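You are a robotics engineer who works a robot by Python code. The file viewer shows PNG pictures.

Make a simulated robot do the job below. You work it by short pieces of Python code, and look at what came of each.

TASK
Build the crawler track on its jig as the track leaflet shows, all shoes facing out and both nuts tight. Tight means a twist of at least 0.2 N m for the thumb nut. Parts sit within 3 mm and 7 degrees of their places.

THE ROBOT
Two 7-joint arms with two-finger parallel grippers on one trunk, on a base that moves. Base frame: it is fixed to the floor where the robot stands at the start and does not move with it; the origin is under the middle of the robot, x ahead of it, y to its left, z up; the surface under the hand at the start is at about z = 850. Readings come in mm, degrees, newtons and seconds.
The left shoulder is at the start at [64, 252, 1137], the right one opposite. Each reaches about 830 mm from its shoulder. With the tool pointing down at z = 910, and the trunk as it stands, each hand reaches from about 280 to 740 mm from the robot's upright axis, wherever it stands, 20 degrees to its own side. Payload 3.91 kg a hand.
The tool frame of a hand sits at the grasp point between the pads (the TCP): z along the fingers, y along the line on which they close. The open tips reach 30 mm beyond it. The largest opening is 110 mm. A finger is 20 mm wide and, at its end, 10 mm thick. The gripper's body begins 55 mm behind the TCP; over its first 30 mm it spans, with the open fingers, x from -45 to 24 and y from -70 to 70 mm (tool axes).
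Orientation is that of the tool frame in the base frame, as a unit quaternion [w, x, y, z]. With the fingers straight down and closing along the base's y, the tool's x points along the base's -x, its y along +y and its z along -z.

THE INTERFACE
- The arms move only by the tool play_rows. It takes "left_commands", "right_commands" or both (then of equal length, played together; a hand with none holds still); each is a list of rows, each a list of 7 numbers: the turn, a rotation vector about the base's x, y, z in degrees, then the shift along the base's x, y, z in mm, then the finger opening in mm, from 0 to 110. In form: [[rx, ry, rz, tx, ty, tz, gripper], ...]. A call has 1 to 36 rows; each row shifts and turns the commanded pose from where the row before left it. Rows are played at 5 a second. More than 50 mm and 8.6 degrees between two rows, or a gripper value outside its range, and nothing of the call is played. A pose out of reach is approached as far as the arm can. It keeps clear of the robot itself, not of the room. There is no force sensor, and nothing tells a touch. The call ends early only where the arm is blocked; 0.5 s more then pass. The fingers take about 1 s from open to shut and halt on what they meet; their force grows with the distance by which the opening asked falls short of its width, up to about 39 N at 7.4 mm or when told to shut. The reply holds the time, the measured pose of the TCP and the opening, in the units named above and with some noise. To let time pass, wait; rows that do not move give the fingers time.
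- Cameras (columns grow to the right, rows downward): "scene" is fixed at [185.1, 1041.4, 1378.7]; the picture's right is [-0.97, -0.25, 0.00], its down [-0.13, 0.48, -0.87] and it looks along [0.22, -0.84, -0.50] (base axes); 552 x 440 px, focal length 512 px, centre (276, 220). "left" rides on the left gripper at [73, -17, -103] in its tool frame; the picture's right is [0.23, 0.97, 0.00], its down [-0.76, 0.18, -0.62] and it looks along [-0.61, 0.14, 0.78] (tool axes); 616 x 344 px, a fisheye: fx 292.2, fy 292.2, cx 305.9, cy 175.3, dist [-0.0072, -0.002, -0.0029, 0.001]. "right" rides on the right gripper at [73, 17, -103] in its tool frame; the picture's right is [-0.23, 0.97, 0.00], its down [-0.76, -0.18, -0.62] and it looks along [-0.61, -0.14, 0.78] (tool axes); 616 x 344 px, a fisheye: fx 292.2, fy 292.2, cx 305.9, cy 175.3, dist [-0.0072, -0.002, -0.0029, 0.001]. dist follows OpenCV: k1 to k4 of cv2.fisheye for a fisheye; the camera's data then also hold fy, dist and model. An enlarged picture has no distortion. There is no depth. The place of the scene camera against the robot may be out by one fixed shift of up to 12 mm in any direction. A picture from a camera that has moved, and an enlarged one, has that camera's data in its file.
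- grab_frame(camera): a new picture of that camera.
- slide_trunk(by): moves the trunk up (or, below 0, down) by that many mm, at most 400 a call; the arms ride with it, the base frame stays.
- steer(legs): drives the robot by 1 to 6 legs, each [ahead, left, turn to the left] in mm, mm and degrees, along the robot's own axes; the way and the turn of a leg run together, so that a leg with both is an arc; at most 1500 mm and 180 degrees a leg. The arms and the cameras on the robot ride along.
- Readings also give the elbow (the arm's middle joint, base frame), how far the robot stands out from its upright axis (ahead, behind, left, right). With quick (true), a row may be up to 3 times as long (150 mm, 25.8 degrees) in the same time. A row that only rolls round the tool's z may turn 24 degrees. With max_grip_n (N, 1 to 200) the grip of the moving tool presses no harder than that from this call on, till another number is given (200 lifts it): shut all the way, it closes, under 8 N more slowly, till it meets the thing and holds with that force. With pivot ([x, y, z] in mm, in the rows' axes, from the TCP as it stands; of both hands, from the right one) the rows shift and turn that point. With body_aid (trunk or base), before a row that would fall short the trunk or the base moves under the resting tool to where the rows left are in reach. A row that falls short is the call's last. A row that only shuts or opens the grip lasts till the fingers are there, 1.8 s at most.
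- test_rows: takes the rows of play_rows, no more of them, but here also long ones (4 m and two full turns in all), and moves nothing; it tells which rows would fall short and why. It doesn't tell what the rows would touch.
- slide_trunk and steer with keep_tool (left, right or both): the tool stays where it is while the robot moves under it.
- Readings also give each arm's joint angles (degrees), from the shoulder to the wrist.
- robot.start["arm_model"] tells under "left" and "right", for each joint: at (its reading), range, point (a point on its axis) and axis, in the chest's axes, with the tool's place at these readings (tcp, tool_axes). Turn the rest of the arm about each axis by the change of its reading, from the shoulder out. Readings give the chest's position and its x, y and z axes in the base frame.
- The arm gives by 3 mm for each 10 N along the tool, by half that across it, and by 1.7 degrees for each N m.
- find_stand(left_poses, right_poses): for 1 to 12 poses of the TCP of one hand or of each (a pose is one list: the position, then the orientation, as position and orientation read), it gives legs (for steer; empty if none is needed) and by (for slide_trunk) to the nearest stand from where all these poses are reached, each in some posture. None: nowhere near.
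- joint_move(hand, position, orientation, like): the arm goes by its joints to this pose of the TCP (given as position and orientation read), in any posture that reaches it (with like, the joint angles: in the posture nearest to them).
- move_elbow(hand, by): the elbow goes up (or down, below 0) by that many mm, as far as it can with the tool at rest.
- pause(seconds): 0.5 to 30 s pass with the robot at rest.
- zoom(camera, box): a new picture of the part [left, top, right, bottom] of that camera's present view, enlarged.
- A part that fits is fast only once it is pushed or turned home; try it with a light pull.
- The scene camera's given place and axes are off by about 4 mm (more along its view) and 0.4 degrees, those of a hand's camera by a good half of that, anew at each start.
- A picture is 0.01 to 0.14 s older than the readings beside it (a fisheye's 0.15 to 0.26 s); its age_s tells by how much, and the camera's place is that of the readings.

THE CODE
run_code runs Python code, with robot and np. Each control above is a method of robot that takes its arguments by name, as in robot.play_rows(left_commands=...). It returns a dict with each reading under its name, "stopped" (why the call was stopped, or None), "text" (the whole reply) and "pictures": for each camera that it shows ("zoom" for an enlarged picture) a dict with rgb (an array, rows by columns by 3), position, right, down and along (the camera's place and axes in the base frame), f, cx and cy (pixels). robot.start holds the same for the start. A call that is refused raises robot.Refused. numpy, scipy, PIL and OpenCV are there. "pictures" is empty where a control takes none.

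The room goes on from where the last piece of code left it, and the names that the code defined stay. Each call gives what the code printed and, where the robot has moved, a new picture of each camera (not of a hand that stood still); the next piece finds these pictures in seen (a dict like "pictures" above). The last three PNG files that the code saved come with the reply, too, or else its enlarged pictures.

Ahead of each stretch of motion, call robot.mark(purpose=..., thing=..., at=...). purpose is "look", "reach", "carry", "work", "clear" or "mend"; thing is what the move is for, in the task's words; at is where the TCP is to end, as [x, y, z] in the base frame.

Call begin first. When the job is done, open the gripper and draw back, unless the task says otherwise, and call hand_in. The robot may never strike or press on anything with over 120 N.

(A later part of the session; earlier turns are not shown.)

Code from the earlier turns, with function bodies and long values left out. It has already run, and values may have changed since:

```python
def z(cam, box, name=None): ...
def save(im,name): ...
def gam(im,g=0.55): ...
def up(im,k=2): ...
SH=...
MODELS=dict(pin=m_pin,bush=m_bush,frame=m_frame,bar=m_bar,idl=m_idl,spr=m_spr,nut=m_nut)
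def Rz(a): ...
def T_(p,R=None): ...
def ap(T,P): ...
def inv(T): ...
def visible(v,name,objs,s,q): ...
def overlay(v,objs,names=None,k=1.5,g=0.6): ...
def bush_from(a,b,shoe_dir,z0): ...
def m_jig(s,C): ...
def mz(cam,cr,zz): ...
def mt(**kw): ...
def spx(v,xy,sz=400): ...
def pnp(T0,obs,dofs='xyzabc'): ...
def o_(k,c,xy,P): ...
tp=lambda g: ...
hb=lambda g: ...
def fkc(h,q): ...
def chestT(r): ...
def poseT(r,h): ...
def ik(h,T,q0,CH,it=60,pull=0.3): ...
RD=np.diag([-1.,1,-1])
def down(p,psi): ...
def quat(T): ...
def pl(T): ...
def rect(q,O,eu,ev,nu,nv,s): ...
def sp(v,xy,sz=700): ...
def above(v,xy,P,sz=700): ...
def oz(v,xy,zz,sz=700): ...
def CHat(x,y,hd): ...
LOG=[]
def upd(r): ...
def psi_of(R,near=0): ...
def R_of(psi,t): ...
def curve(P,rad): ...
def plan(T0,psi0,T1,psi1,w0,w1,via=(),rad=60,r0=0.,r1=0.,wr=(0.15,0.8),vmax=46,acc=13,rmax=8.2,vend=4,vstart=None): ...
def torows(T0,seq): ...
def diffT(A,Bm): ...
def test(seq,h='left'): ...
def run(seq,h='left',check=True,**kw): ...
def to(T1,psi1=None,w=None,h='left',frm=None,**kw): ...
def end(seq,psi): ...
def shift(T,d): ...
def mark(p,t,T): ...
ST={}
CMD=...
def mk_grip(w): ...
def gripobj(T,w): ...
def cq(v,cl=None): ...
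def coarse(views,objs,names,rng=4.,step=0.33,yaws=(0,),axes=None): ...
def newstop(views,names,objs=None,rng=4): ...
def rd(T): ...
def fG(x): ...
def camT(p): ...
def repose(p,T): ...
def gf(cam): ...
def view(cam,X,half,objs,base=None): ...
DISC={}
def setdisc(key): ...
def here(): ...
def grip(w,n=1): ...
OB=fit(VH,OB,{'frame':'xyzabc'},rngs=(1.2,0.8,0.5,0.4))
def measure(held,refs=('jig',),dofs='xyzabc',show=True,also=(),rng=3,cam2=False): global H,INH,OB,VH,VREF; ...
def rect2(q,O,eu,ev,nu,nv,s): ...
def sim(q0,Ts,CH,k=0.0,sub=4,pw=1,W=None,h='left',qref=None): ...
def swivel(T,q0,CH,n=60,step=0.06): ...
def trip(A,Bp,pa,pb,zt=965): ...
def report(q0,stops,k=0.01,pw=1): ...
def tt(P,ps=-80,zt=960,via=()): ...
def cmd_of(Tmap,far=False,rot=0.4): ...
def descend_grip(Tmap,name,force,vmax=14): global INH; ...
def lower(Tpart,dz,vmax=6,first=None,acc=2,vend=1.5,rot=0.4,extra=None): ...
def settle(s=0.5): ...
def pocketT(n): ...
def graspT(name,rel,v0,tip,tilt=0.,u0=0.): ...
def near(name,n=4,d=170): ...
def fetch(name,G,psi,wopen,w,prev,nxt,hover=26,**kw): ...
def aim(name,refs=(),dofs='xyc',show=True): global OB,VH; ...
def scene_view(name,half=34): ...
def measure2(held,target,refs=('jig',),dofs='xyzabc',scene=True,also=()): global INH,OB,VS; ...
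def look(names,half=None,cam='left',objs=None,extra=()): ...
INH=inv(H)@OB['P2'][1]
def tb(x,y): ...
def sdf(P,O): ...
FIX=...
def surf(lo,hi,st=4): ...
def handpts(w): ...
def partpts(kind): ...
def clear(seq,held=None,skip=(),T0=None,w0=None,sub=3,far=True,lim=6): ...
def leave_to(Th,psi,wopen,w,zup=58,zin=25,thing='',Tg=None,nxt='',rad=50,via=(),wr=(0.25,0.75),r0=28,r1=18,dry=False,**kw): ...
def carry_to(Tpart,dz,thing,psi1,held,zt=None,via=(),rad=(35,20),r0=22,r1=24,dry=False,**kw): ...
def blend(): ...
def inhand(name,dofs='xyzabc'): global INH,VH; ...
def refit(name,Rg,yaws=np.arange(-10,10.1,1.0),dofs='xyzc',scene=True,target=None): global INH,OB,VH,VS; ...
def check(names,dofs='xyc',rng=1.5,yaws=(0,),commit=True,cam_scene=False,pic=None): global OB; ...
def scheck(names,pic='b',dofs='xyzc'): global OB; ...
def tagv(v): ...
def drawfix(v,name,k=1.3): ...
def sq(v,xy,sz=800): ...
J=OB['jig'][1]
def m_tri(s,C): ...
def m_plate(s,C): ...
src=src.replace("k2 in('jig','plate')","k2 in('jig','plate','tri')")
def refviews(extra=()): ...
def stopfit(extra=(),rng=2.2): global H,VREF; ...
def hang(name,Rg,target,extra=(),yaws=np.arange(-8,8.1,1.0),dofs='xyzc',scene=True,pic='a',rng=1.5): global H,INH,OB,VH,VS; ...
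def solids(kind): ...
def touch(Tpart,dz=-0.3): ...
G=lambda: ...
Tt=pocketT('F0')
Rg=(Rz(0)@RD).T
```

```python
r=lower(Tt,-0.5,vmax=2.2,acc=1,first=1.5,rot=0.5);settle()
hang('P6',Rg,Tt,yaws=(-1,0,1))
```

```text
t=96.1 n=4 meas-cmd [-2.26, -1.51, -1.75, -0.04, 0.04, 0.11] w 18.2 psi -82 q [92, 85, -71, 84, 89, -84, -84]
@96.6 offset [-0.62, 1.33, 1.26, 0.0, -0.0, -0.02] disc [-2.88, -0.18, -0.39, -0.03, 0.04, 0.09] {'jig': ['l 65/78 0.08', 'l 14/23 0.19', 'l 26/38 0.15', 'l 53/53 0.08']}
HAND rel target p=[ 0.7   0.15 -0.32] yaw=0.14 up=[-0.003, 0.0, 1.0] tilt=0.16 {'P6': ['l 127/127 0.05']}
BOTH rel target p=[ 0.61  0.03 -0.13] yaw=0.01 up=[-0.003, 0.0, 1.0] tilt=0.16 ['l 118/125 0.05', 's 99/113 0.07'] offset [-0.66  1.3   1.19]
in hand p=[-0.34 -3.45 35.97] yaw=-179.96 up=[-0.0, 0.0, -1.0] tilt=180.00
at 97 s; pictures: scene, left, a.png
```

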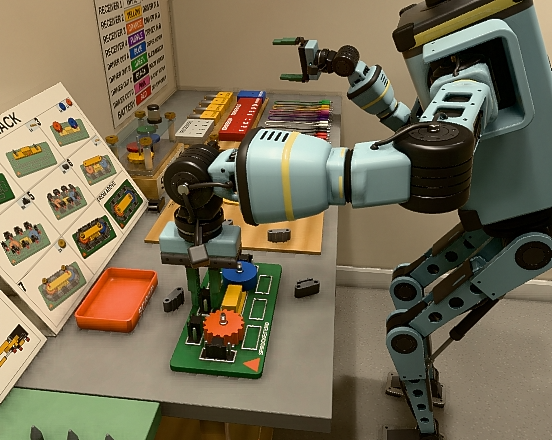

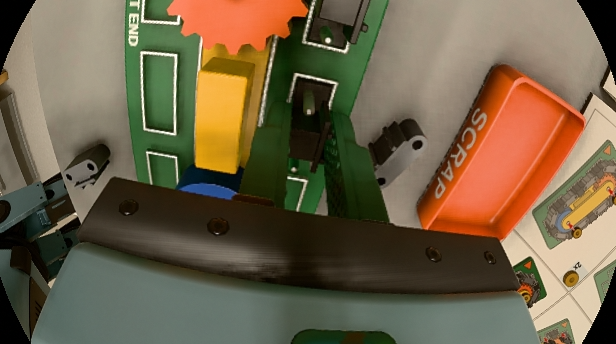

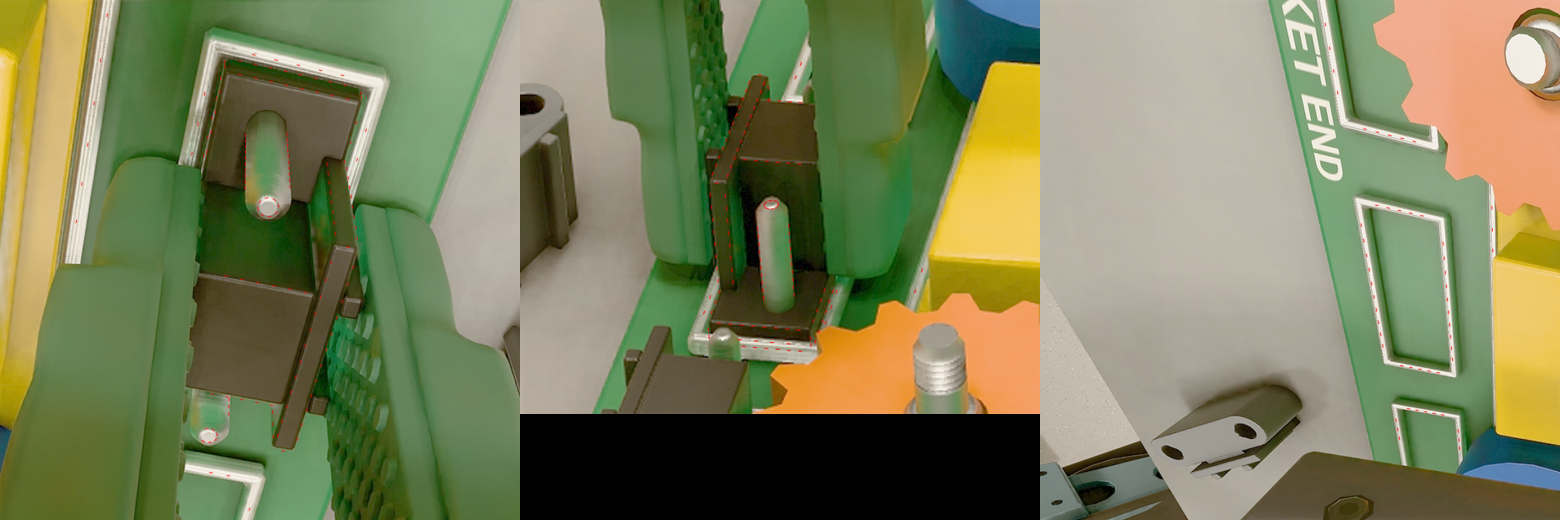

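```python
OB['P6']=('pin',Tt@T_([0.55,0.05,-0.2]))
G=lambda:graspT('P8',-90,1.5,8)
fetch('P8',G,10,29,50,'pin link','pin link')
aim('P8',('B7',),dofs='xyzabc')
```

```text
clearance (mm,row of 20): {'hand-P6': (4.5, 1)}
t=97.2 n=1 meas-cmd [-2.26, -1.51, -1.65, -0.04, 0.04, 0.11] w 28.5 psi -82 q [92, 85, -71, 84, 89, -84, -84]
t=101.6 n=20 meas-cmd [-1.27, -1.76, -0.15, 0.27, 0.1, -0.05] w 49.5 psi 10 q [105, -2, -82, 86, 81, -97, 97]
@101.6 offset [-1.47, -0.82, 2.15, 0.0, -0.01, 0.01] {'P8': ['l 205/212 0.07'], 'B7': ['l 83/105 0.13']}
disc [-2.74, -2.58, 2.0, 0.28, 0.09, -0.04]
P8 p=[ 438.3  -250.19  854.98] yaw=100.60 up=[0.066, 0.015, 0.998] tilt=3.89 | l 196/209 0.06
moved by [-0.07  0.03  0.29 -0.01  0.15  0.22]
at 102 s; pictures: scene, left, a.png
```

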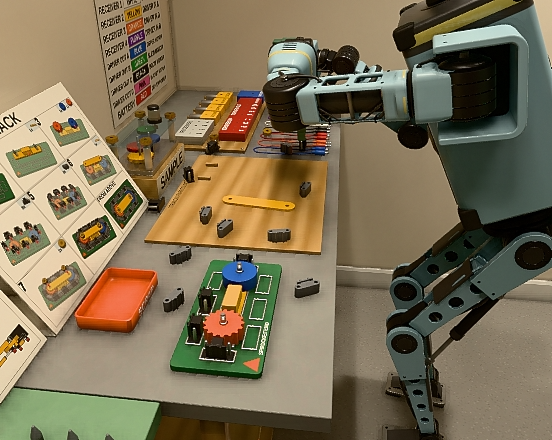

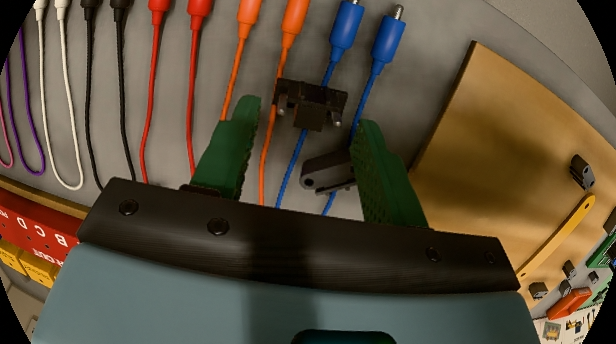

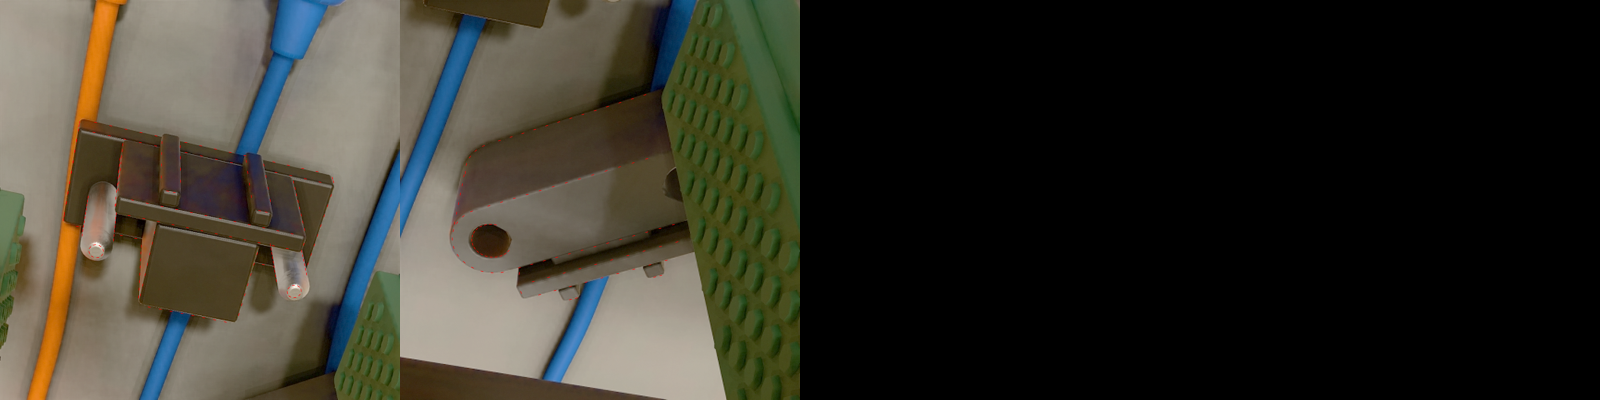

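```python
DISC['d']=DISC['d']*np.array([1,.8,.4,1,1,1])
clear([(cmd_of(G()),50)],far=False,lim=10)
r=descend_grip(G(),'P8',26)
o=inhand('P8','xyzabc')
Tt=pocketT('N-');Rg=(Rz(-90)@RD).T
DISC['avg']=np.array([-2.9,-0.6,-0.3,0,0,0])
r=carry_to(Tt@T_([0,1.2,0]),7,'pin link',8,'P8');settle()
hang('P8',None,Tt,dofs='xyzabc')
```

```text
clearance (mm,row of 1): {'hand-P8': (4.5, 1)}
t=103.7 n=5 meas-cmd [-1.19, -0.18, -1.79, -0.17, 0.05, 0.19] w 35.9 psi 11 q [102, -1, -83, 86, 79, -95, 97]
in hand p=[-1.72 -0.01 37.71] yaw=90.04 up=[-0.002, 0.001, -1.0] tilt=179.87 | change [-0.22 -0.01 -0.29  0.07  0.11  0.04] {'P8': ['l 153/157 0.06']}
clearance (mm,row of 22): {'part-spr': (3.7, 22)}
t=108.8 n=23 meas-cmd [-2.17, -0.53, -3.06, -0.09, 0.21, -0.12] w 35.9 psi 8 q [93, 100, -77, 89, 94, -80, -4]
@109.3 offset [-2.33, 1.28, 1.91, -0.02, -0.01, 0.03] disc [-4.4, 0.55, -1.05, -0.11, 0.21, -0.09] {'jig': ['l 30/47 0.07', 'l 12/21 0.23', 'l 53/73 0.06'], 'tri': ['l 32/32 0.06', 'l 42/42 0.04']}
HAND rel target p=[1.14 3.04 6.85] yaw=0.00 up=[0.004, -0.01, 1.0] tilt=0.64 {'P8': ['l 164/168 0.07']}
BOTH rel target p=[1.1  3.18 7.25] yaw=0.03 up=[0.003, -0.007, 1.0] tilt=0.42 ['l 158/168 0.07', 's 24/30 0.14'] offset [-2.35  1.26  1.92]
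in hand p=[-1.23 -0.18 36.71] yaw=89.93 up=[-0.005, 0.003, -1.0] tilt=179.68
at 109 s; pictures: scene, left, a.png
```

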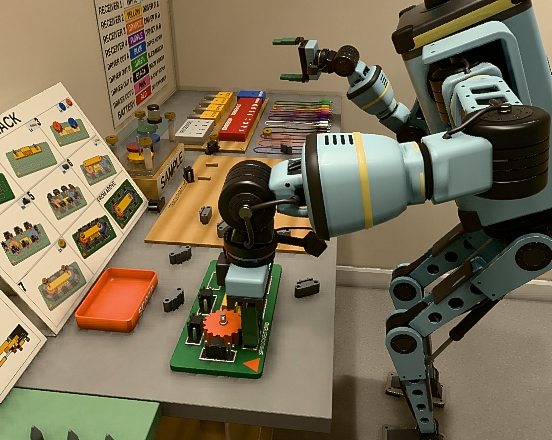

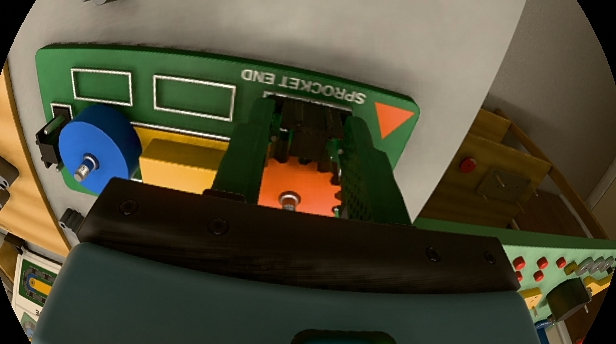

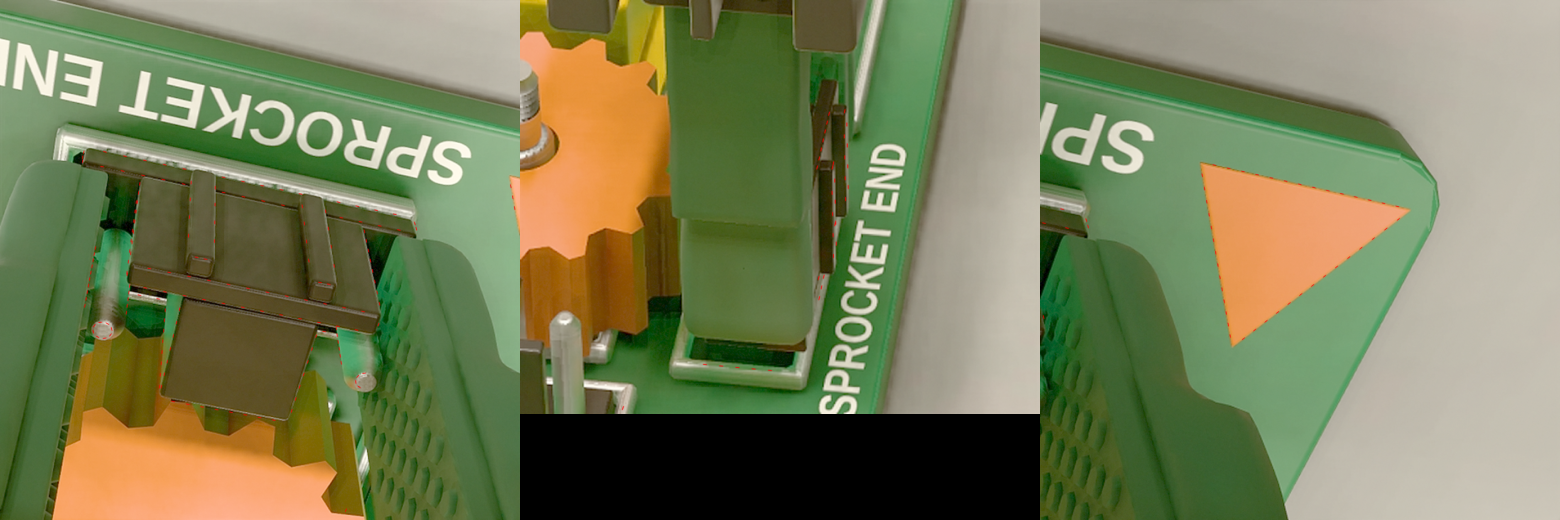

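```python
MEAN=np.array([-3.1,-0.3,-0.1,0,0,0])
def revert(g=0.3): DISC['d']=DISC['d']+g*(MEAN-DISC['d'])*np.array([1,1,1,0,0,0])
def relT(name,Tt): return inv(Tt)@OB[name][1]
revert();r=lower(Tt,4.4,vmax=2.5,acc=1,first=1.8,rot=0.5);settle()
hang('P8',Rg,Tt,yaws=(-1,0,1),pic=None)
e=relT('P8',Tt)
if np.abs(e[:2,3]).max()<1.5:
    revert(0.15);r=lower(Tt,-0.5,vmax=2,acc=1,first=1.0,rot=0.5);settle()
    hang('P8',Rg,Tt,yaws=(-1,0,1))
```

```text
t=109.9 n=2 meas-cmd [-3.14, -0.37, -1.72, -0.1, -0.09, -0.16] w 35.9 psi 8 q [93, 100, -77, 89, 94, -79, -3]
@110.4 offset [-0.55, 1.27, 1.34, -0.03, -0.01, 0.07] disc [-3.79, 0.8, -0.38, -0.13, -0.1, -0.09] {'jig': ['l 30/49 0.10', 'l 0/8 0.42', 'l 12/23 0.22', 'l 48/72 0.09'], 'tri': ['l 42/42 0.12', 'l 35/35 0.13', 'l 42/42 0.08']}
HAND rel target p=[ 0.5  -0.6   4.73] yaw=0.06 up=[-0.001, 0.008, 1.0] tilt=0.47 {'P8': ['l 154/163 0.07']}
BOTH rel target p=[ 0.44 -0.4   5.06] yaw=-0.01 up=[-0.001, 0.008, 1.0] tilt=0.47 ['l 151/164 0.07', 's 27/29 0.08'] offset [-0.58  1.25  1.35]
in hand p=[-1.24 -0.14 36.45] yaw=89.88 up=[-0.0, 0.0, -1.0] tilt=179.99
t=111.2 n=3 meas-cmd [-1.99, -0.42, -1.03, -0.08, 0.07, -0.01] w 35.9 psi 8 q [92, 99, -77, 88, 94, -78, -3]
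@111.7 offset [-1.87, 0.63, 1.41, -0.02, -0.01, 0.04] disc [-3.86, 0.22, 0.38, -0.1, 0.06, 0.03] {'jig': ['l 31/48 0.06', 'l 0/7 0.54', 'l 13/21 0.16', 'l 49/72 0.04'], 'tri': ['l 42/42 0.05', 'l 30/30 0.05', 'l 42/42 0.04']}
HAND rel target p=[-0.32  0.   -0.21] yaw=-0.02 up=[0.0, -0.002, 1.0] tilt=0.11 {'P8': ['l 160/169 0.06']}
BOTH rel target p=[-0.31 -0.01 -0.26] yaw=-0.03 up=[0.0, -0.002, 1.0] tilt=0.11 ['l 151/161 0.05', 's 15/28 0.12'] offset [-1.88  0.62  1.42]
in hand p=[-1.54 -0.05 36.92] yaw=90.00 up=[0.0, 0.0, -1.0] tilt=180.00
at 112 s; pictures: scene, left, a.png
```

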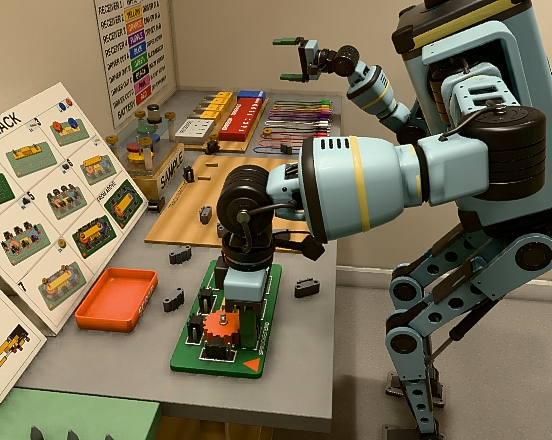

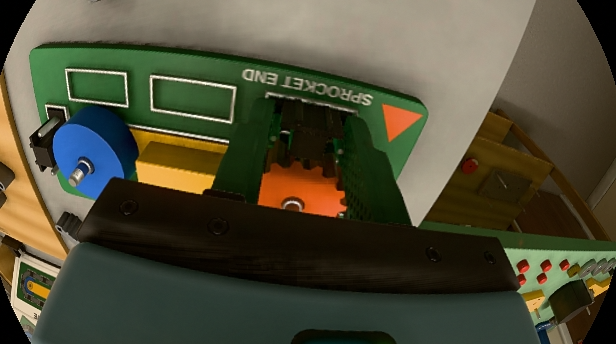

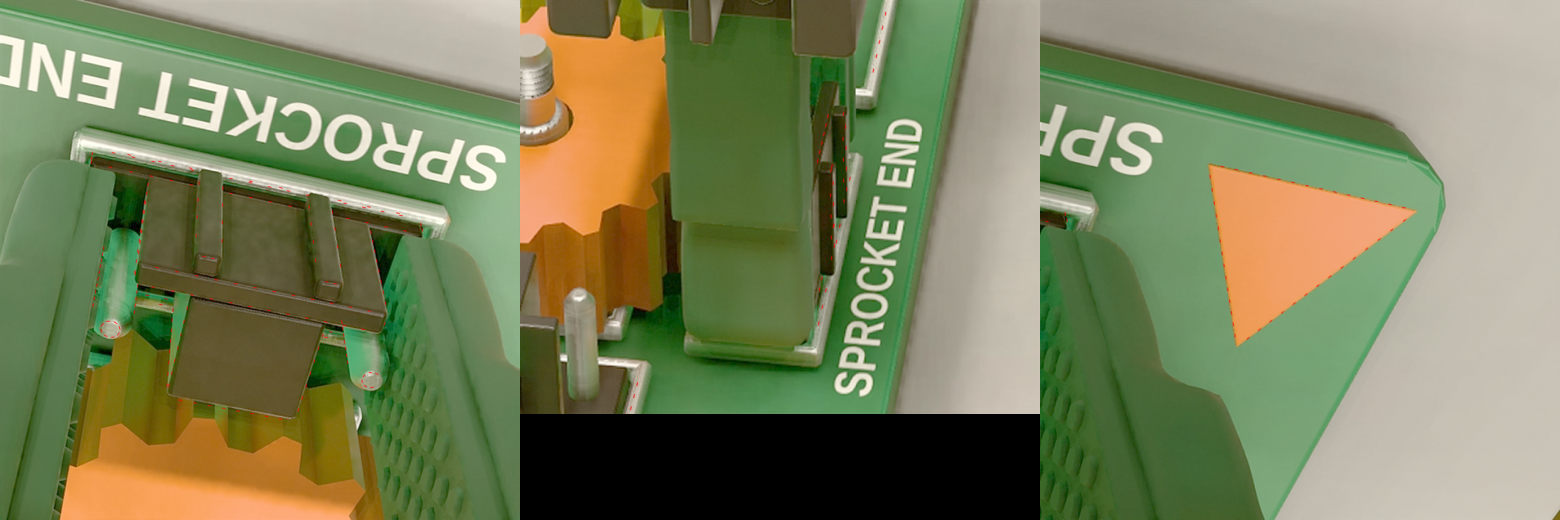

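```python
OB['P8']=('pin',Tt@T_([-0.3,0,-0.2]))
src=src.replace("np.array([1,1,1,.04,.04,.04])","np.array([1,1,1,.1,.1,.1])")
keep=dict(SH);km=dict(MODELS);exec(src);SH.update(keep);MODELS.update(km)
def static(Tm,w,skip=(),lim=25):
    P=ap(Tm,handpts(w));obs={k:(OB[k][1],solids(OB[k][0])) for k in OB if k not in skip};obs.update(FIX)
    res={k:round(float(sdf(ap(inv(T),P),O).min()),1) for k,(T,O) in obs.items()}
    return {k:v for k,v in sorted(res.items(),key=lambda kv:kv[1]) if v<lim}
qB=np.array([100,25,-75,80,80,-95,0.])
def reach(Tm):
    best=None
    for q7 in (-120,0,120):
        q0=qB.copy();q0[6]=q7;q,e,m=ik('left',cmd_of(Tm,far=True),q0,ST['CH'],50)
        if best is None or (e-m.min()*0.01)<best[0]: best=(e-m.min()*0.01,q.round(0).astype(int).tolist(),round(float(e),1))
    return best[1:]
for rel,v0 in ((-90,1.5),(90,1.5),(0,3.25),(180,3.25)):
    for tilt in (0,-15,-25,15,25):
        Tm=graspT('P4',rel,v0,8+abs(tilt)*0.12,tilt);s_=static(Tm,50 if abs(rel)==90 else 32,('P4',))
        if s_.get('sample',99)>5: print('P4',rel,tilt,'psi %.0f'%psi_of(Tm[:3,:3])[0],s_,reach(Tm))
for rel,v0 in ((-90,1.5),(90,1.5),(0,3.25),(180,3.25)):
    for tilt in (0,-18,18):
        Tm=graspT('P7',rel,v0,9+abs(tilt)*0.12,tilt);s_=static(Tm,50 if abs(rel)==90 else 32,('P7',))
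        print('P7',rel,tilt,'psi %.0f'%psi_of(Tm[:3,:3])[0],'lean %.0f'%np.degrees(np.arccos(-Tm[2,2])),s_,reach(Tm))
```

```text
P4 -90 -25 psi 40 {'board': 6.8, 'sample': 9.9, 'table': 14.6} ([114, 24, -96, 81, 64, -86, 100], 0.0)
P4 90 15 psi -140 {'board': 7.2, 'sample': 13.8, 'table': 15.0} ([115, 24, -95, 74, 74, -84, -88], 0.0)
P4 90 25 psi -140 {'board': 6.8, 'table': 14.6, 'sample': 18.1} ([115, 24, -98, 81, 65, -85, -80], 0.0)
P7 -90 0 psi -26 lean 18 {'sample': -1.8, 'board': -0.3, 'table': 4.7, 'tester': 10.1} ([107, 4, -79, 47, 88, -78, 14], 0.0)
P7 -90 -18 psi -24 lean 31 {'board': -1.0, 'table': 3.9, 'tester': 9.3, 'sample': 14.4} ([101, 17, -77, 74, 73, -62, 30], 0.0)
P7 -90 18 psi -29 lean 17 {'sample': 1.1, 'board': 1.6, 'table': 7.0, 'tester': 12.4} ([112, -18, -78, 2, 90, -95, -9], 35.7)
P7 90 0 psi 154 lean 18 {'board': -0.3, 'table': 4.7, 'sample': 7.3, 'tester': 10.1} ([108, 4, -81, 47, 90, -77, -166], 0.0)
P7 90 -18 psi 151 lean 17 {'sample': 0.9, 'board': 1.6, 'table': 7.0, 'tester': 12.4} ([112, -18, -73, 2, 84, -96, 165], 41.7)
P7 90 18 psi 156 lean 31 {'board': -1.0, 'table': 3.9, 'tester': 9.3} ([108, 18, -89, 74, 81, -55, -148], 0.0)
P7 0 0 psi 64 lean 18 {'tester': 6.4, 'table': 8.3, 'board': 9.7, 'sample': 14.9} ([106, 5, -77, 48, 86, -78, 105], 0.0)
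P7 0 -18 psi 65 lean 10 {'tester': 8.0, 'board': 10.4, 'table': 12.5} ([110, 0, -85, 52, 75, -82, 117], 0.0)
P7 0 18 psi 62 lean 34 {'sample': -9.9, 'tester': 5.5, 'table': 7.5, 'board': 8.8} ([103, 4, -67, 36, 97, -80, 89], 0.0)
P7 180 0 psi -116 lean 18 {'tester': 6.4, 'table': 8.3, 'board': 9.7, 'sample': 10.8} ([107, 5, -78, 48, 87, -78, -75], 0.0)
P7 180 -18 psi -118 lean 34 {'sample': -4.9, 'tester': 5.5, 'table': 7.5, 'board': 8.8} ([103, 4, -67, 36, 97, -80, -91], 0.0)
P7 180 18 psi -115 lean 10 {'tester': 8.0, 'board': 10.4, 'table': 12.5} ([111, 1, -88, 52, 77, -81, -63], 0.0)
at 112 s; pictures: none, as the robot has not moved
```

```python
G=lambda:graspT('P4',90,1.5,10.5,20)
print(static(G(),50,('P4',)))
fetch('P4',G,-140,47,50,'pin link','pin link',zin=35,r1=40,hover=28)
aim('P4',())
```

```text
{'board': 7.1, 'table': 14.9, 'sample': 17.9}
clearance (mm,row of 24): {'hand-P8': (4.2, 1), 'hand-spr': (5.9, 2)}
t=112.3 n=1 meas-cmd [-2.19, 1.08, -1.73, -0.08, 0.07, -0.01] w 46.3 psi 8 q [92, 99, -77, 88, 94, -78, -3]
t=117.5 n=24 meas-cmd [-3.72, -0.15, -2.41, 0.25, -0.28, 0.13] w 49.7 psi -140 q [110, 25, -85, 81, 63, -93, -85]
@117.5 offset [-0.31, -0.51, 1.51, 0.02, -0.01, 0.0] {'P4': ['l 132/169 0.09']}
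disc [-4.02, -0.65, -0.9, 0.27, -0.29, 0.13]
P4 p=[658.03  26.2  859.11] yaw=130.15 up=[0.0, 0.0, 1.0] tilt=0.00 | l 135/169 0.09
moved by [ 0.01 -0.01  0.    0.    0.   -0.02]
at 118 s; pictures: scene, left, a.png
```

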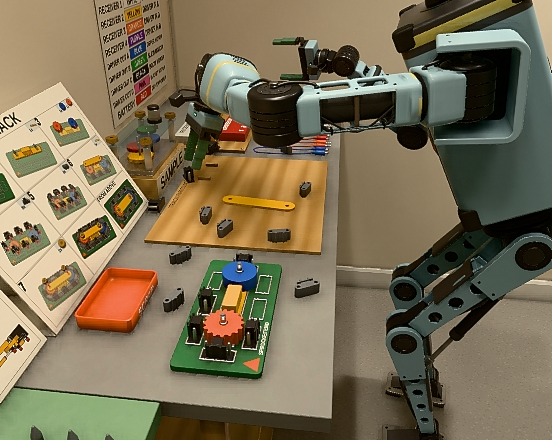

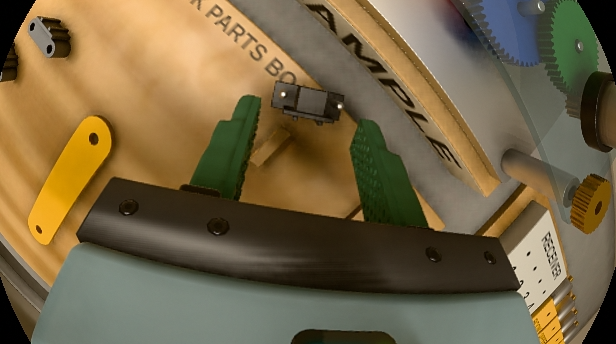

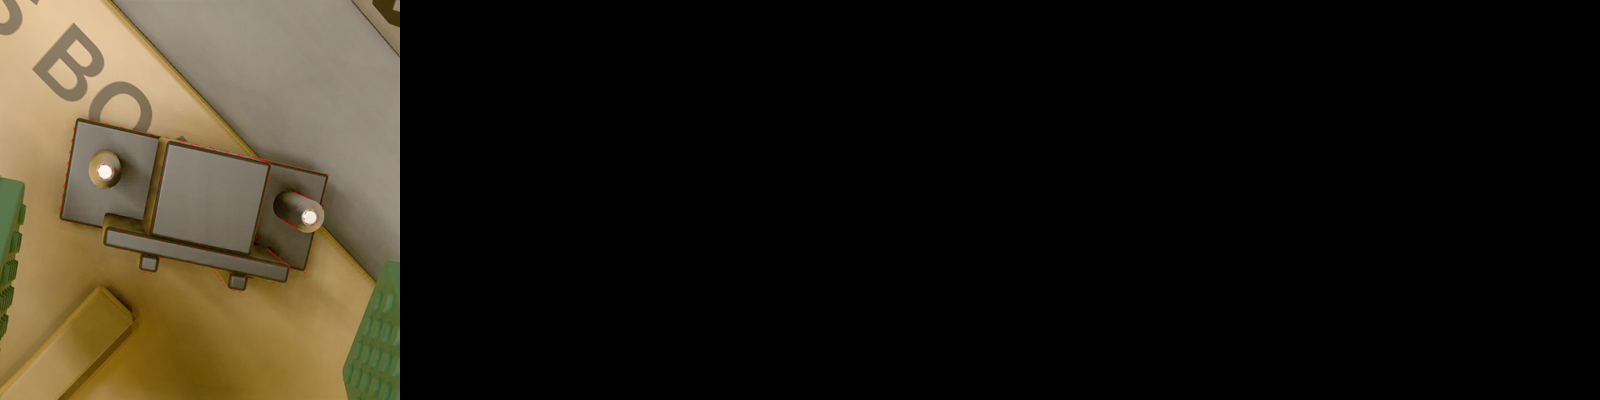

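```python
DISC['d']=DISC['d']*np.array([.85,1,.7,1,1,1])
r=descend_grip(G(),'P4',26)
o=inhand('P4','xyzabc')
Tt=pocketT('F+');Rg=INH[:3,:3].copy()
r=carry_to(Tt@T_([0,1.0,0]),7,'pin link',8,'P4',r0=70,r1=35);settle()
hang('P4',None,Tt,dofs='xyzabc')
```

```text
t=119.6 n=5 meas-cmd [-3.26, -0.87, -1.33, 0.16, 0.16, 0.19] w 35.9 psi -140 q [108, 24, -87, 78, 63, -90, -86]
in hand p=[-1.5  -0.12 40.25] yaw=-89.97 up=[0.339, 0.001, -0.941] tilt=160.20 | change [ 0.68 -0.12 -0.13  0.03  0.2   0.03] {'P4': ['l 150/156 0.05']}
clearance (mm,row of 24): {'part-idl': (4.5, 23)}
t=125.0 n=25 meas-cmd [0.65, 1.56, 9.17, -0.33, -0.9, 0.32] w 35.5 psi 8 q [99, 71, -73, 75, 88, -108, 12]
@125.5 offset [-0.91, -0.09, 0.59, -0.05, -0.03, 0.04] disc [-0.57, 1.28, 9.86, -0.23, -1.15, 0.46] {'jig': ['l 15/32 0.22', 'l 59/105 0.17', 'l 48/83 0.18', 'l 62/109 0.19'], 'tri': ['l 36/36 0.03', 'l 36/36 0.03']}
HAND rel target p=[-2.55  5.76 17.59] yaw=-9.45 up=[0.018, -0.011, 1.0] tilt=1.23 {'P4': ['l 123/147 0.10']}
BOTH rel target p=[-1.18  5.62 18.32] yaw=-10.82 up=[-0.024, -0.01, 1.0] tilt=1.52 ['l 145/158 0.07', 's 53/88 0.12'] offset [-0.93 -0.11  0.54]
in hand p=[-2.31 -0.15 38.46] yaw=-79.01 up=[0.33, 0.019, -0.944] tilt=160.69
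at 125 s; pictures: scene, left, a.png
```

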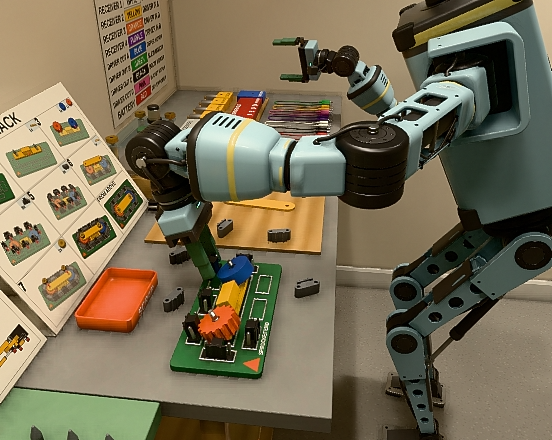

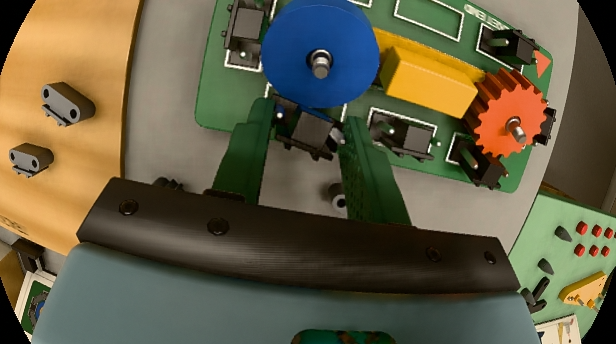

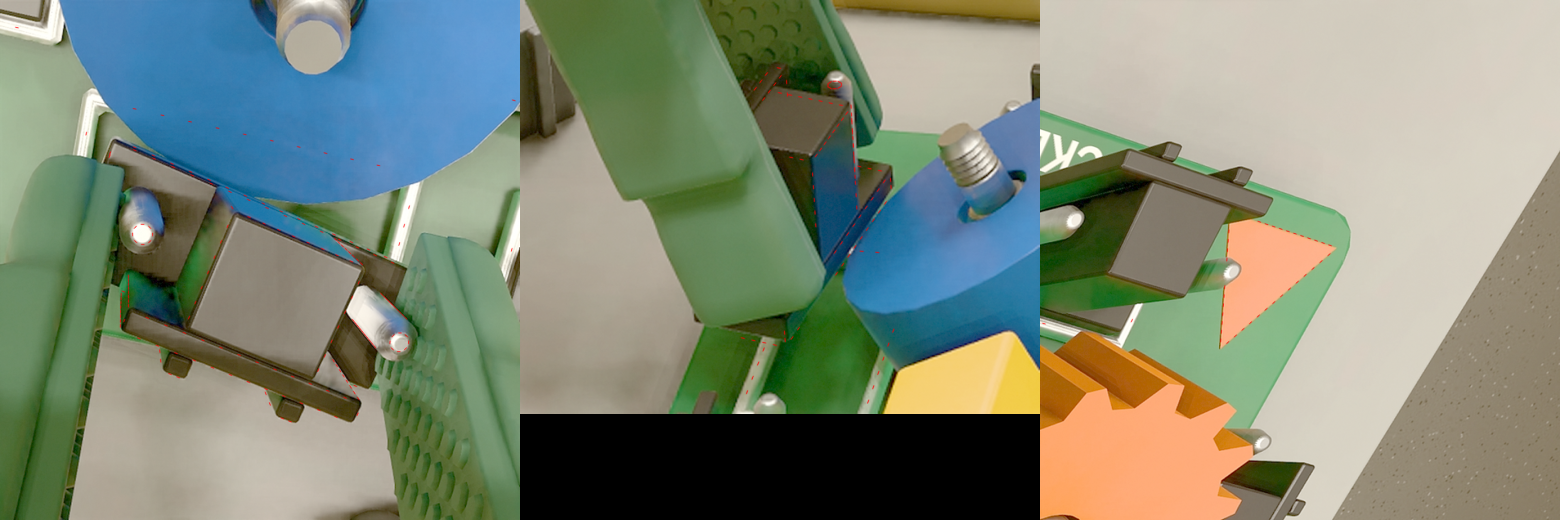

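```python
v=view('scene',ap(J,[0,0,15]),105,[]);save(up(gam(v['pic']['rgb'],0.7),2.4),'a')
p=z('left',[200,0,580,200]);save(up(gam(p['rgb'],0.7),2),'b')
rows=torows(LOG[-2][0],[]) ; print(LOG[-1][1])
```

```text
t: 125.0
left_position: [462.8, 402.6, 918.3]
left_orientation: [-0.164, -0.068, 0.984, -0.015]
left_width: 35.5
left_joint angles: [99.3, 70.6, -72.6, 74.7, 88.5, -107.8, 11.8]
left_elbow: [215.6, 399.7, 1106.8]
right_position: [554.4, -530.4, 1025.6]
right_orientation: [0.585, 0.46, 0.571, 0.347]
right_width: 110.0
right_joint angles: [31.6, 23.2, 8.2, 132.3, 5.0, -53.9, 88.5]
right_elbow: [137.9, -543.3, 836.5]
left joints allow a turn about the tool's z of: [180.0, -160.0]
trunk travel left (down, up): [-399.0, 115.0]
robot x, y, heading: [14.3, -153.8, 0.1]
stands out: [574.0, 291.0, 634.0, 454.0]
chest position: [63.9, -157.1, 1145.9]
chest axes: [[0.8923, 0.0011, -0.4515], [-0.001, 1.0, 0.0005], [0.4515, 0.0, 0.8923]]
at 125 s; pictures: a.png, b.png
```

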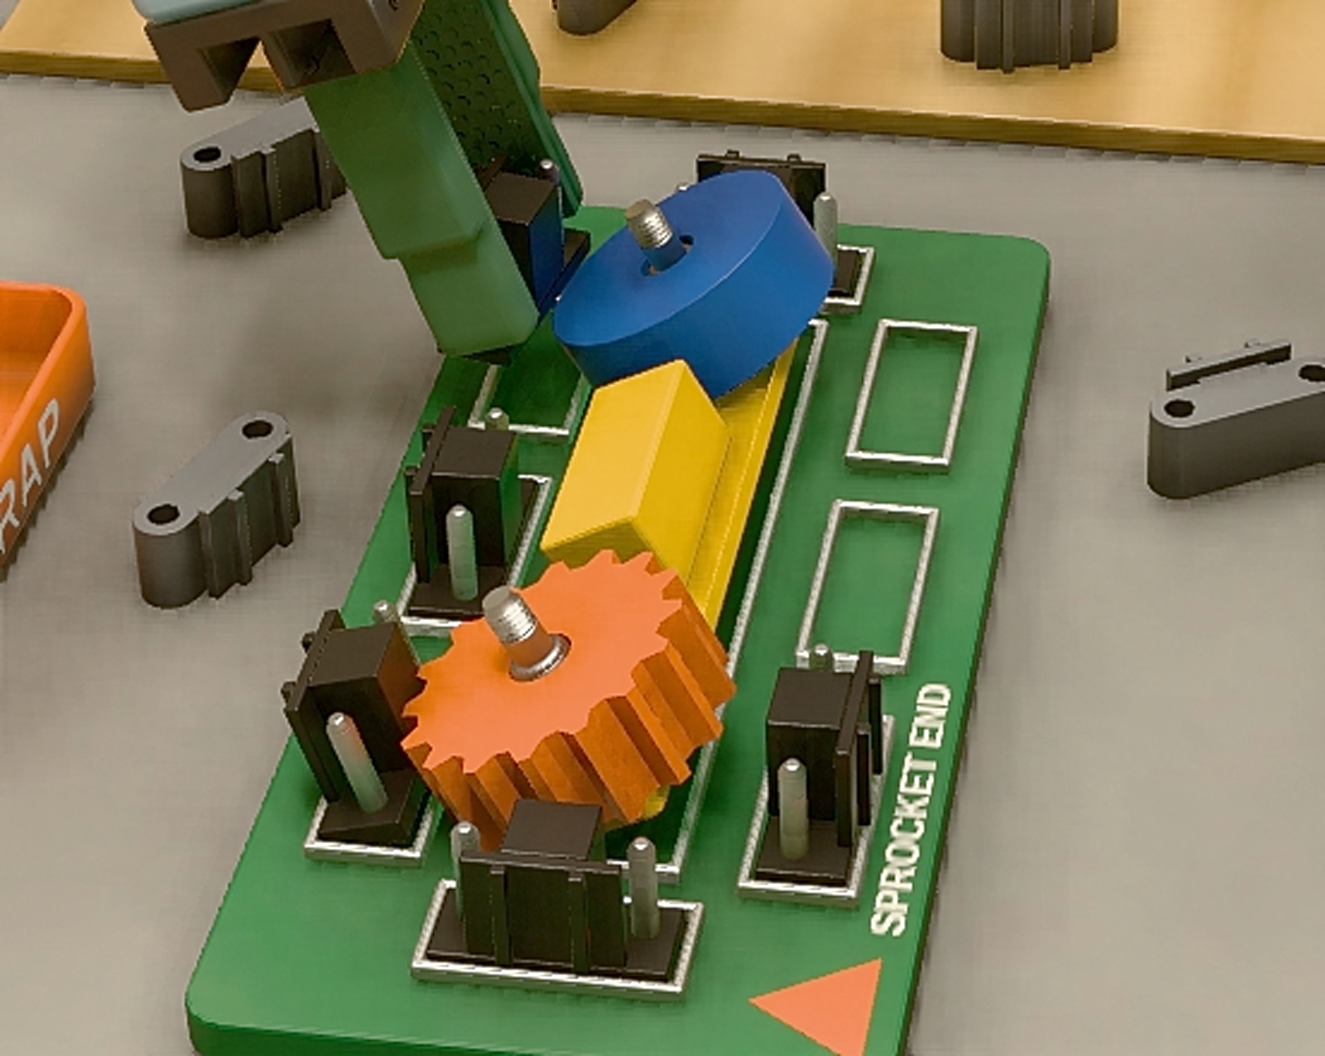

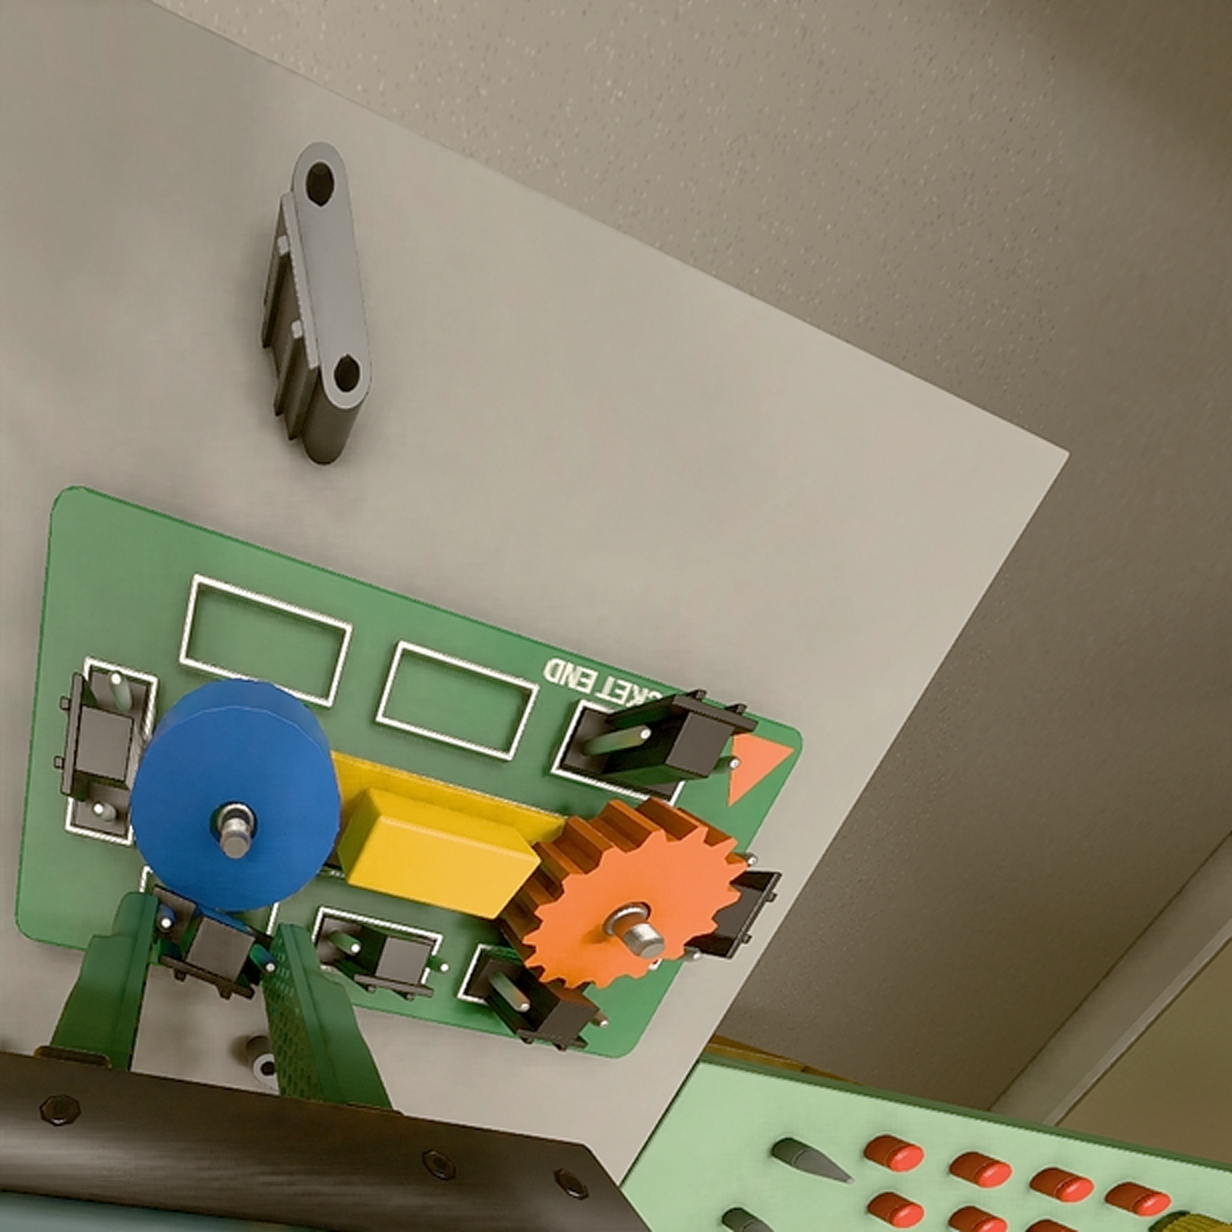

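```python
Tc=shift(CMD['left'],Tt[:3,1]*3+[0,0,30])
mark('mend','pin link, lifted off the idler',Tc)
r=run(to(Tc,vmax=2.2,acc=1,vend=2));settle()
hang('P4',None,Tt,dofs='xyzabc',yaws=(-3,0,3),pic='a')
v=view('scene',ap(J,[0,0,15]),105,[]);save(up(gam(v['pic']['rgb'],0.7),2.4),'b')
```

```text
t=128.5 n=14 meas-cmd [-4.73, -0.64, -1.13, -0.07, -0.07, 0.15] w 35.5 psi 8 q [101, 70, -72, 76, 88, -112, 12]
@129.0 offset [-0.57, 0.1, 1.64, 0.06, -0.0, -0.1] disc [-5.3, -0.53, 0.21, -0.01, -0.07, 0.05] {'jig': ['l 22/36 0.20', 'l 97/128 0.14', 'l 68/96 0.16', 'l 80/105 0.15'], 'tri': ['l 39/39 0.01', 'l 39/39 0.02']}
HAND rel target p=[-0.06  2.9  39.  ] yaw=-11.11 up=[-0.031, 0.015, 0.999] tilt=2.01 {'P4': ['l 157/168 0.07']}
BOTH rel target p=[-0.12  2.88 39.63] yaw=-11.10 up=[-0.024, 0.011, 1.0] tilt=1.52 ['l 149/161 0.07', 's 59/92 0.09'] offset [-0.57  0.09  1.68]
in hand p=[-1.92 -0.35 37.87] yaw=-78.97 up=[0.327, 0.025, -0.945] tilt=160.83
at 129 s; pictures: scene, left, a.png, b.png
```

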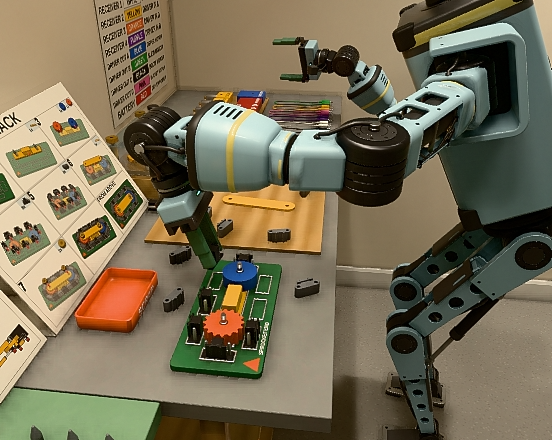

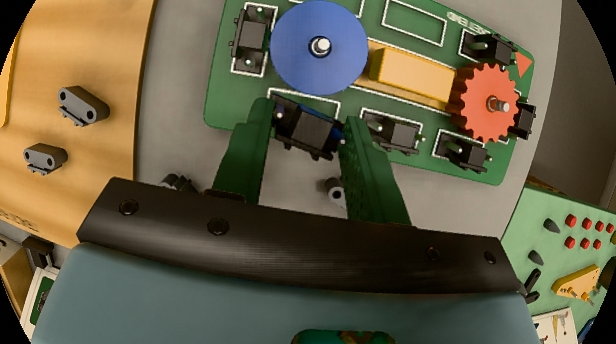

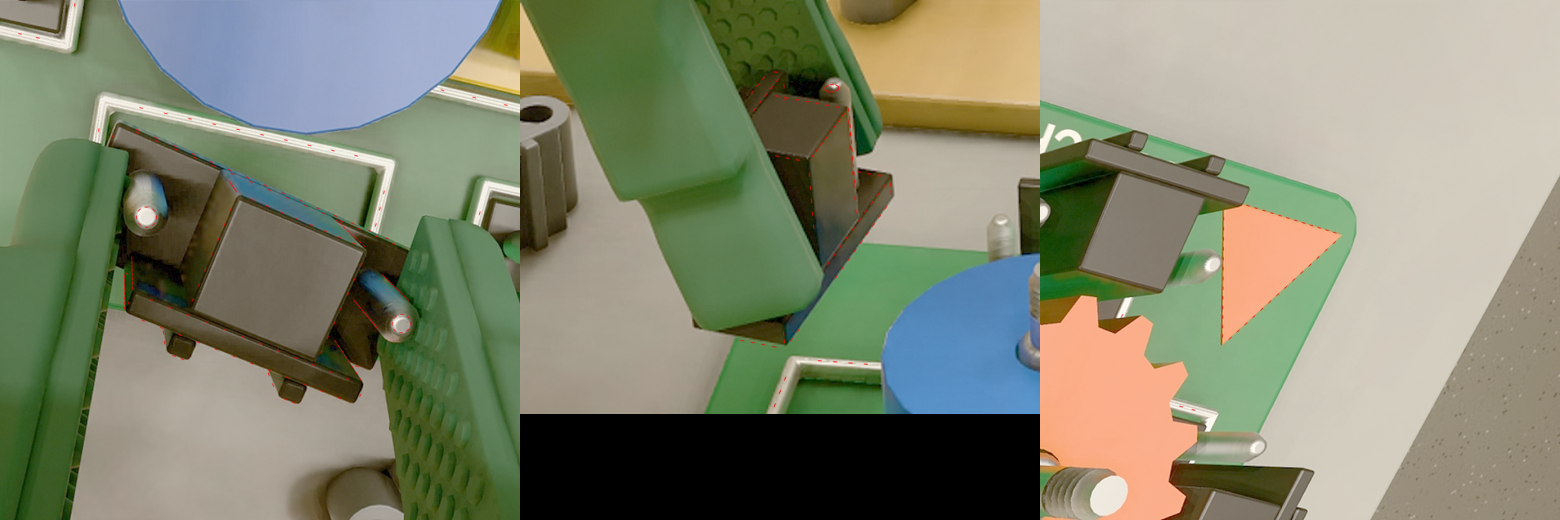

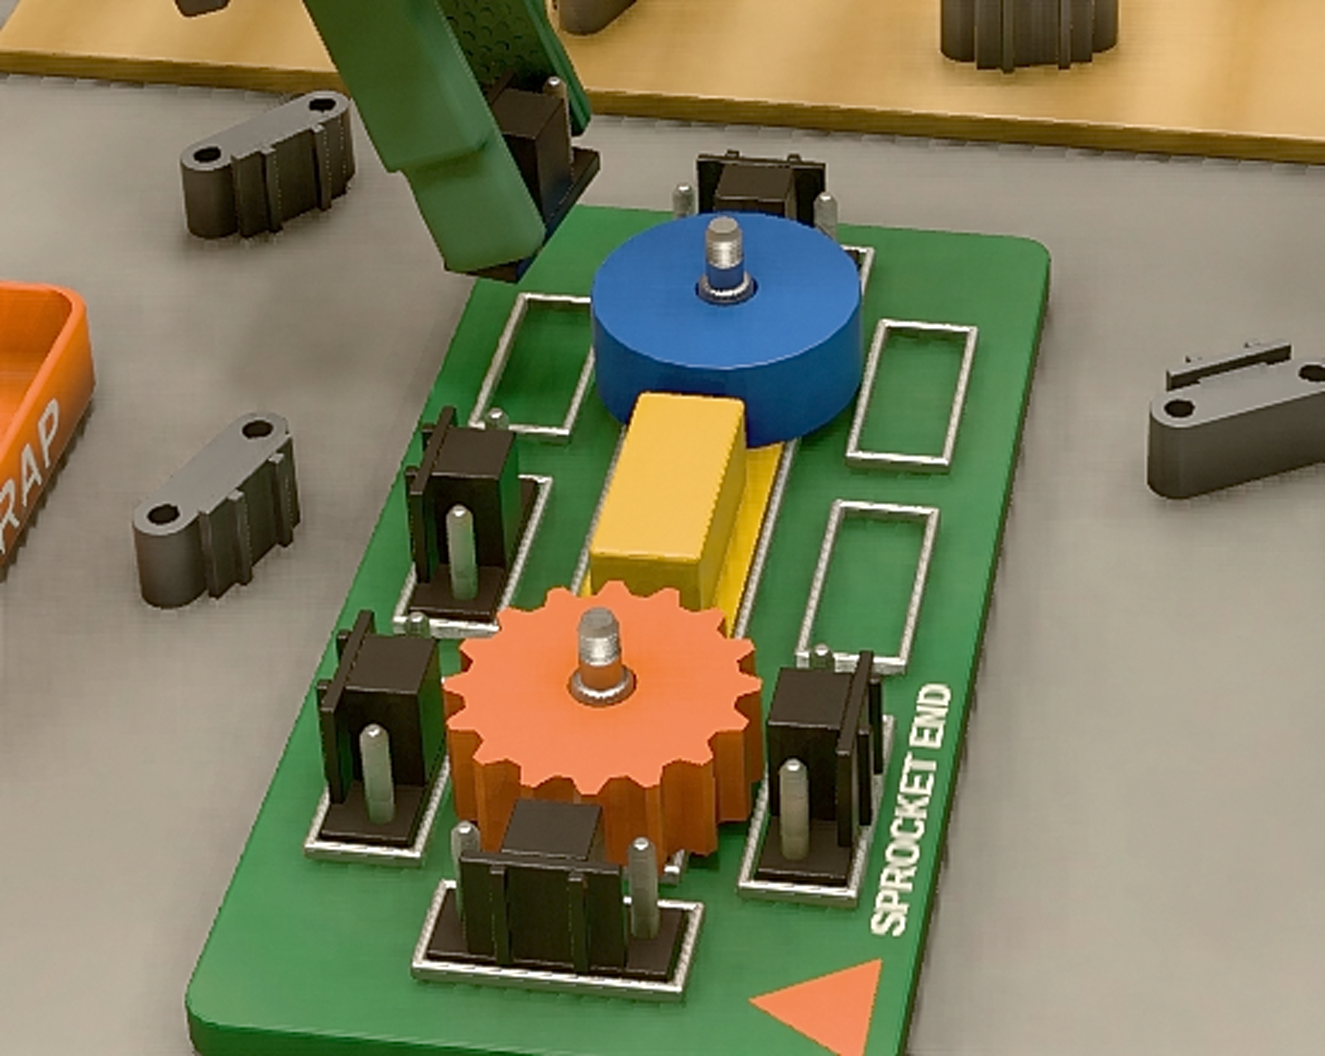

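```python
check(['frame'],dofs='xyzabc',cam_scene=True);check(['spr'],dofs='xyzabc',yaws=np.arange(-11,11.1,1),cam_scene=True);check(['idl'],dofs='xyz',cam_scene=True)
check(['P1','P2','P5','P6','P8'],dofs='xyzc',cam_scene=True,pic='a')
Tc=cmd_of(shift(Tt@inv(INH),[0,0,0]))
print(static(Tt@inv(INH),35.5,('P4',),lim=8),static(Tt@inv(INH),46,('P4',),lim=8))
```

```text
frame in jig p=[-0.16 -0.34 -0.57] yaw=0.09 up=[0.003, 0.002, 1.0] tilt=0.20 | change [-0.35  0.01 -0.6   0.11  0.14  0.09] ['l 58/72 0.07', 'l 96/118 0.04', 'l 74/83 0.05', 's 103/119 0.05']
spr in jig p=[-63.84  -0.44   5.16] yaw=74.59 up=[-0.001, -0.001, 1.0] tilt=0.07 | change [-0.22 -0.78  0.44 -0.33  0.1  -0.2 ] ['l 103/103 0.02', 's 104/104 0.03']
idl in jig p=[64.15 -0.35  4.63] yaw=82.36 up=[0.0, 0.0, 1.0] tilt=0.00 | change [-0.19 -0.76 -0.07  0.    0.    0.  ] ['l 84/93 0.10', 's 114/123 0.07']
P1 in jig p=[-64.11  38.93  -0.08] yaw=0.14 up=[0.0, 0.0, 1.0] tilt=0.00 | change [ 0.2  -0.11  0.12  0.    0.    0.84] ['l 164/191 0.07', 's 139/181 0.13']
P2 in jig p=[102.56   0.44  -0.39] yaw=-89.72 up=[0.0, 0.0, 1.0] tilt=0.00 | change [ 0.1  -0.05 -0.19  0.    0.    0.28] ['l 182/191 0.05', 's 78/99 0.14']
P5 in jig p=[-102.78    0.3    -0.25] yaw=89.97 up=[0.0, 0.0, 1.0] tilt=0.00 | change [ 0.09  0.09 -0.05  0.    0.   -0.33] ['l 115/136 0.05', 's 161/208 0.09']
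P6 in jig p=[ 0.36 38.76 -0.13] yaw=0.31 up=[0.0, 0.0, 1.0] tilt=0.00 | change [0.04 0.2  0.07 0.   0.   0.31] ['l 147/163 0.07', 's 133/185 0.16']
P8 in jig p=[-63.65 -38.98  -0.2 ] yaw=-179.70 up=[0.0, 0.0, 1.0] tilt=0.00 | change [-0.32 -0.09  0.    0.    0.    0.3 ] ['l 134/179 0.11', 's 130/171 0.14']
{'idl': 2.7, 'jig': 4.3} {'jig': 4.2, 'idl': 4.8, 'P6': 7.2}
at 129 s; pictures: a.png
```

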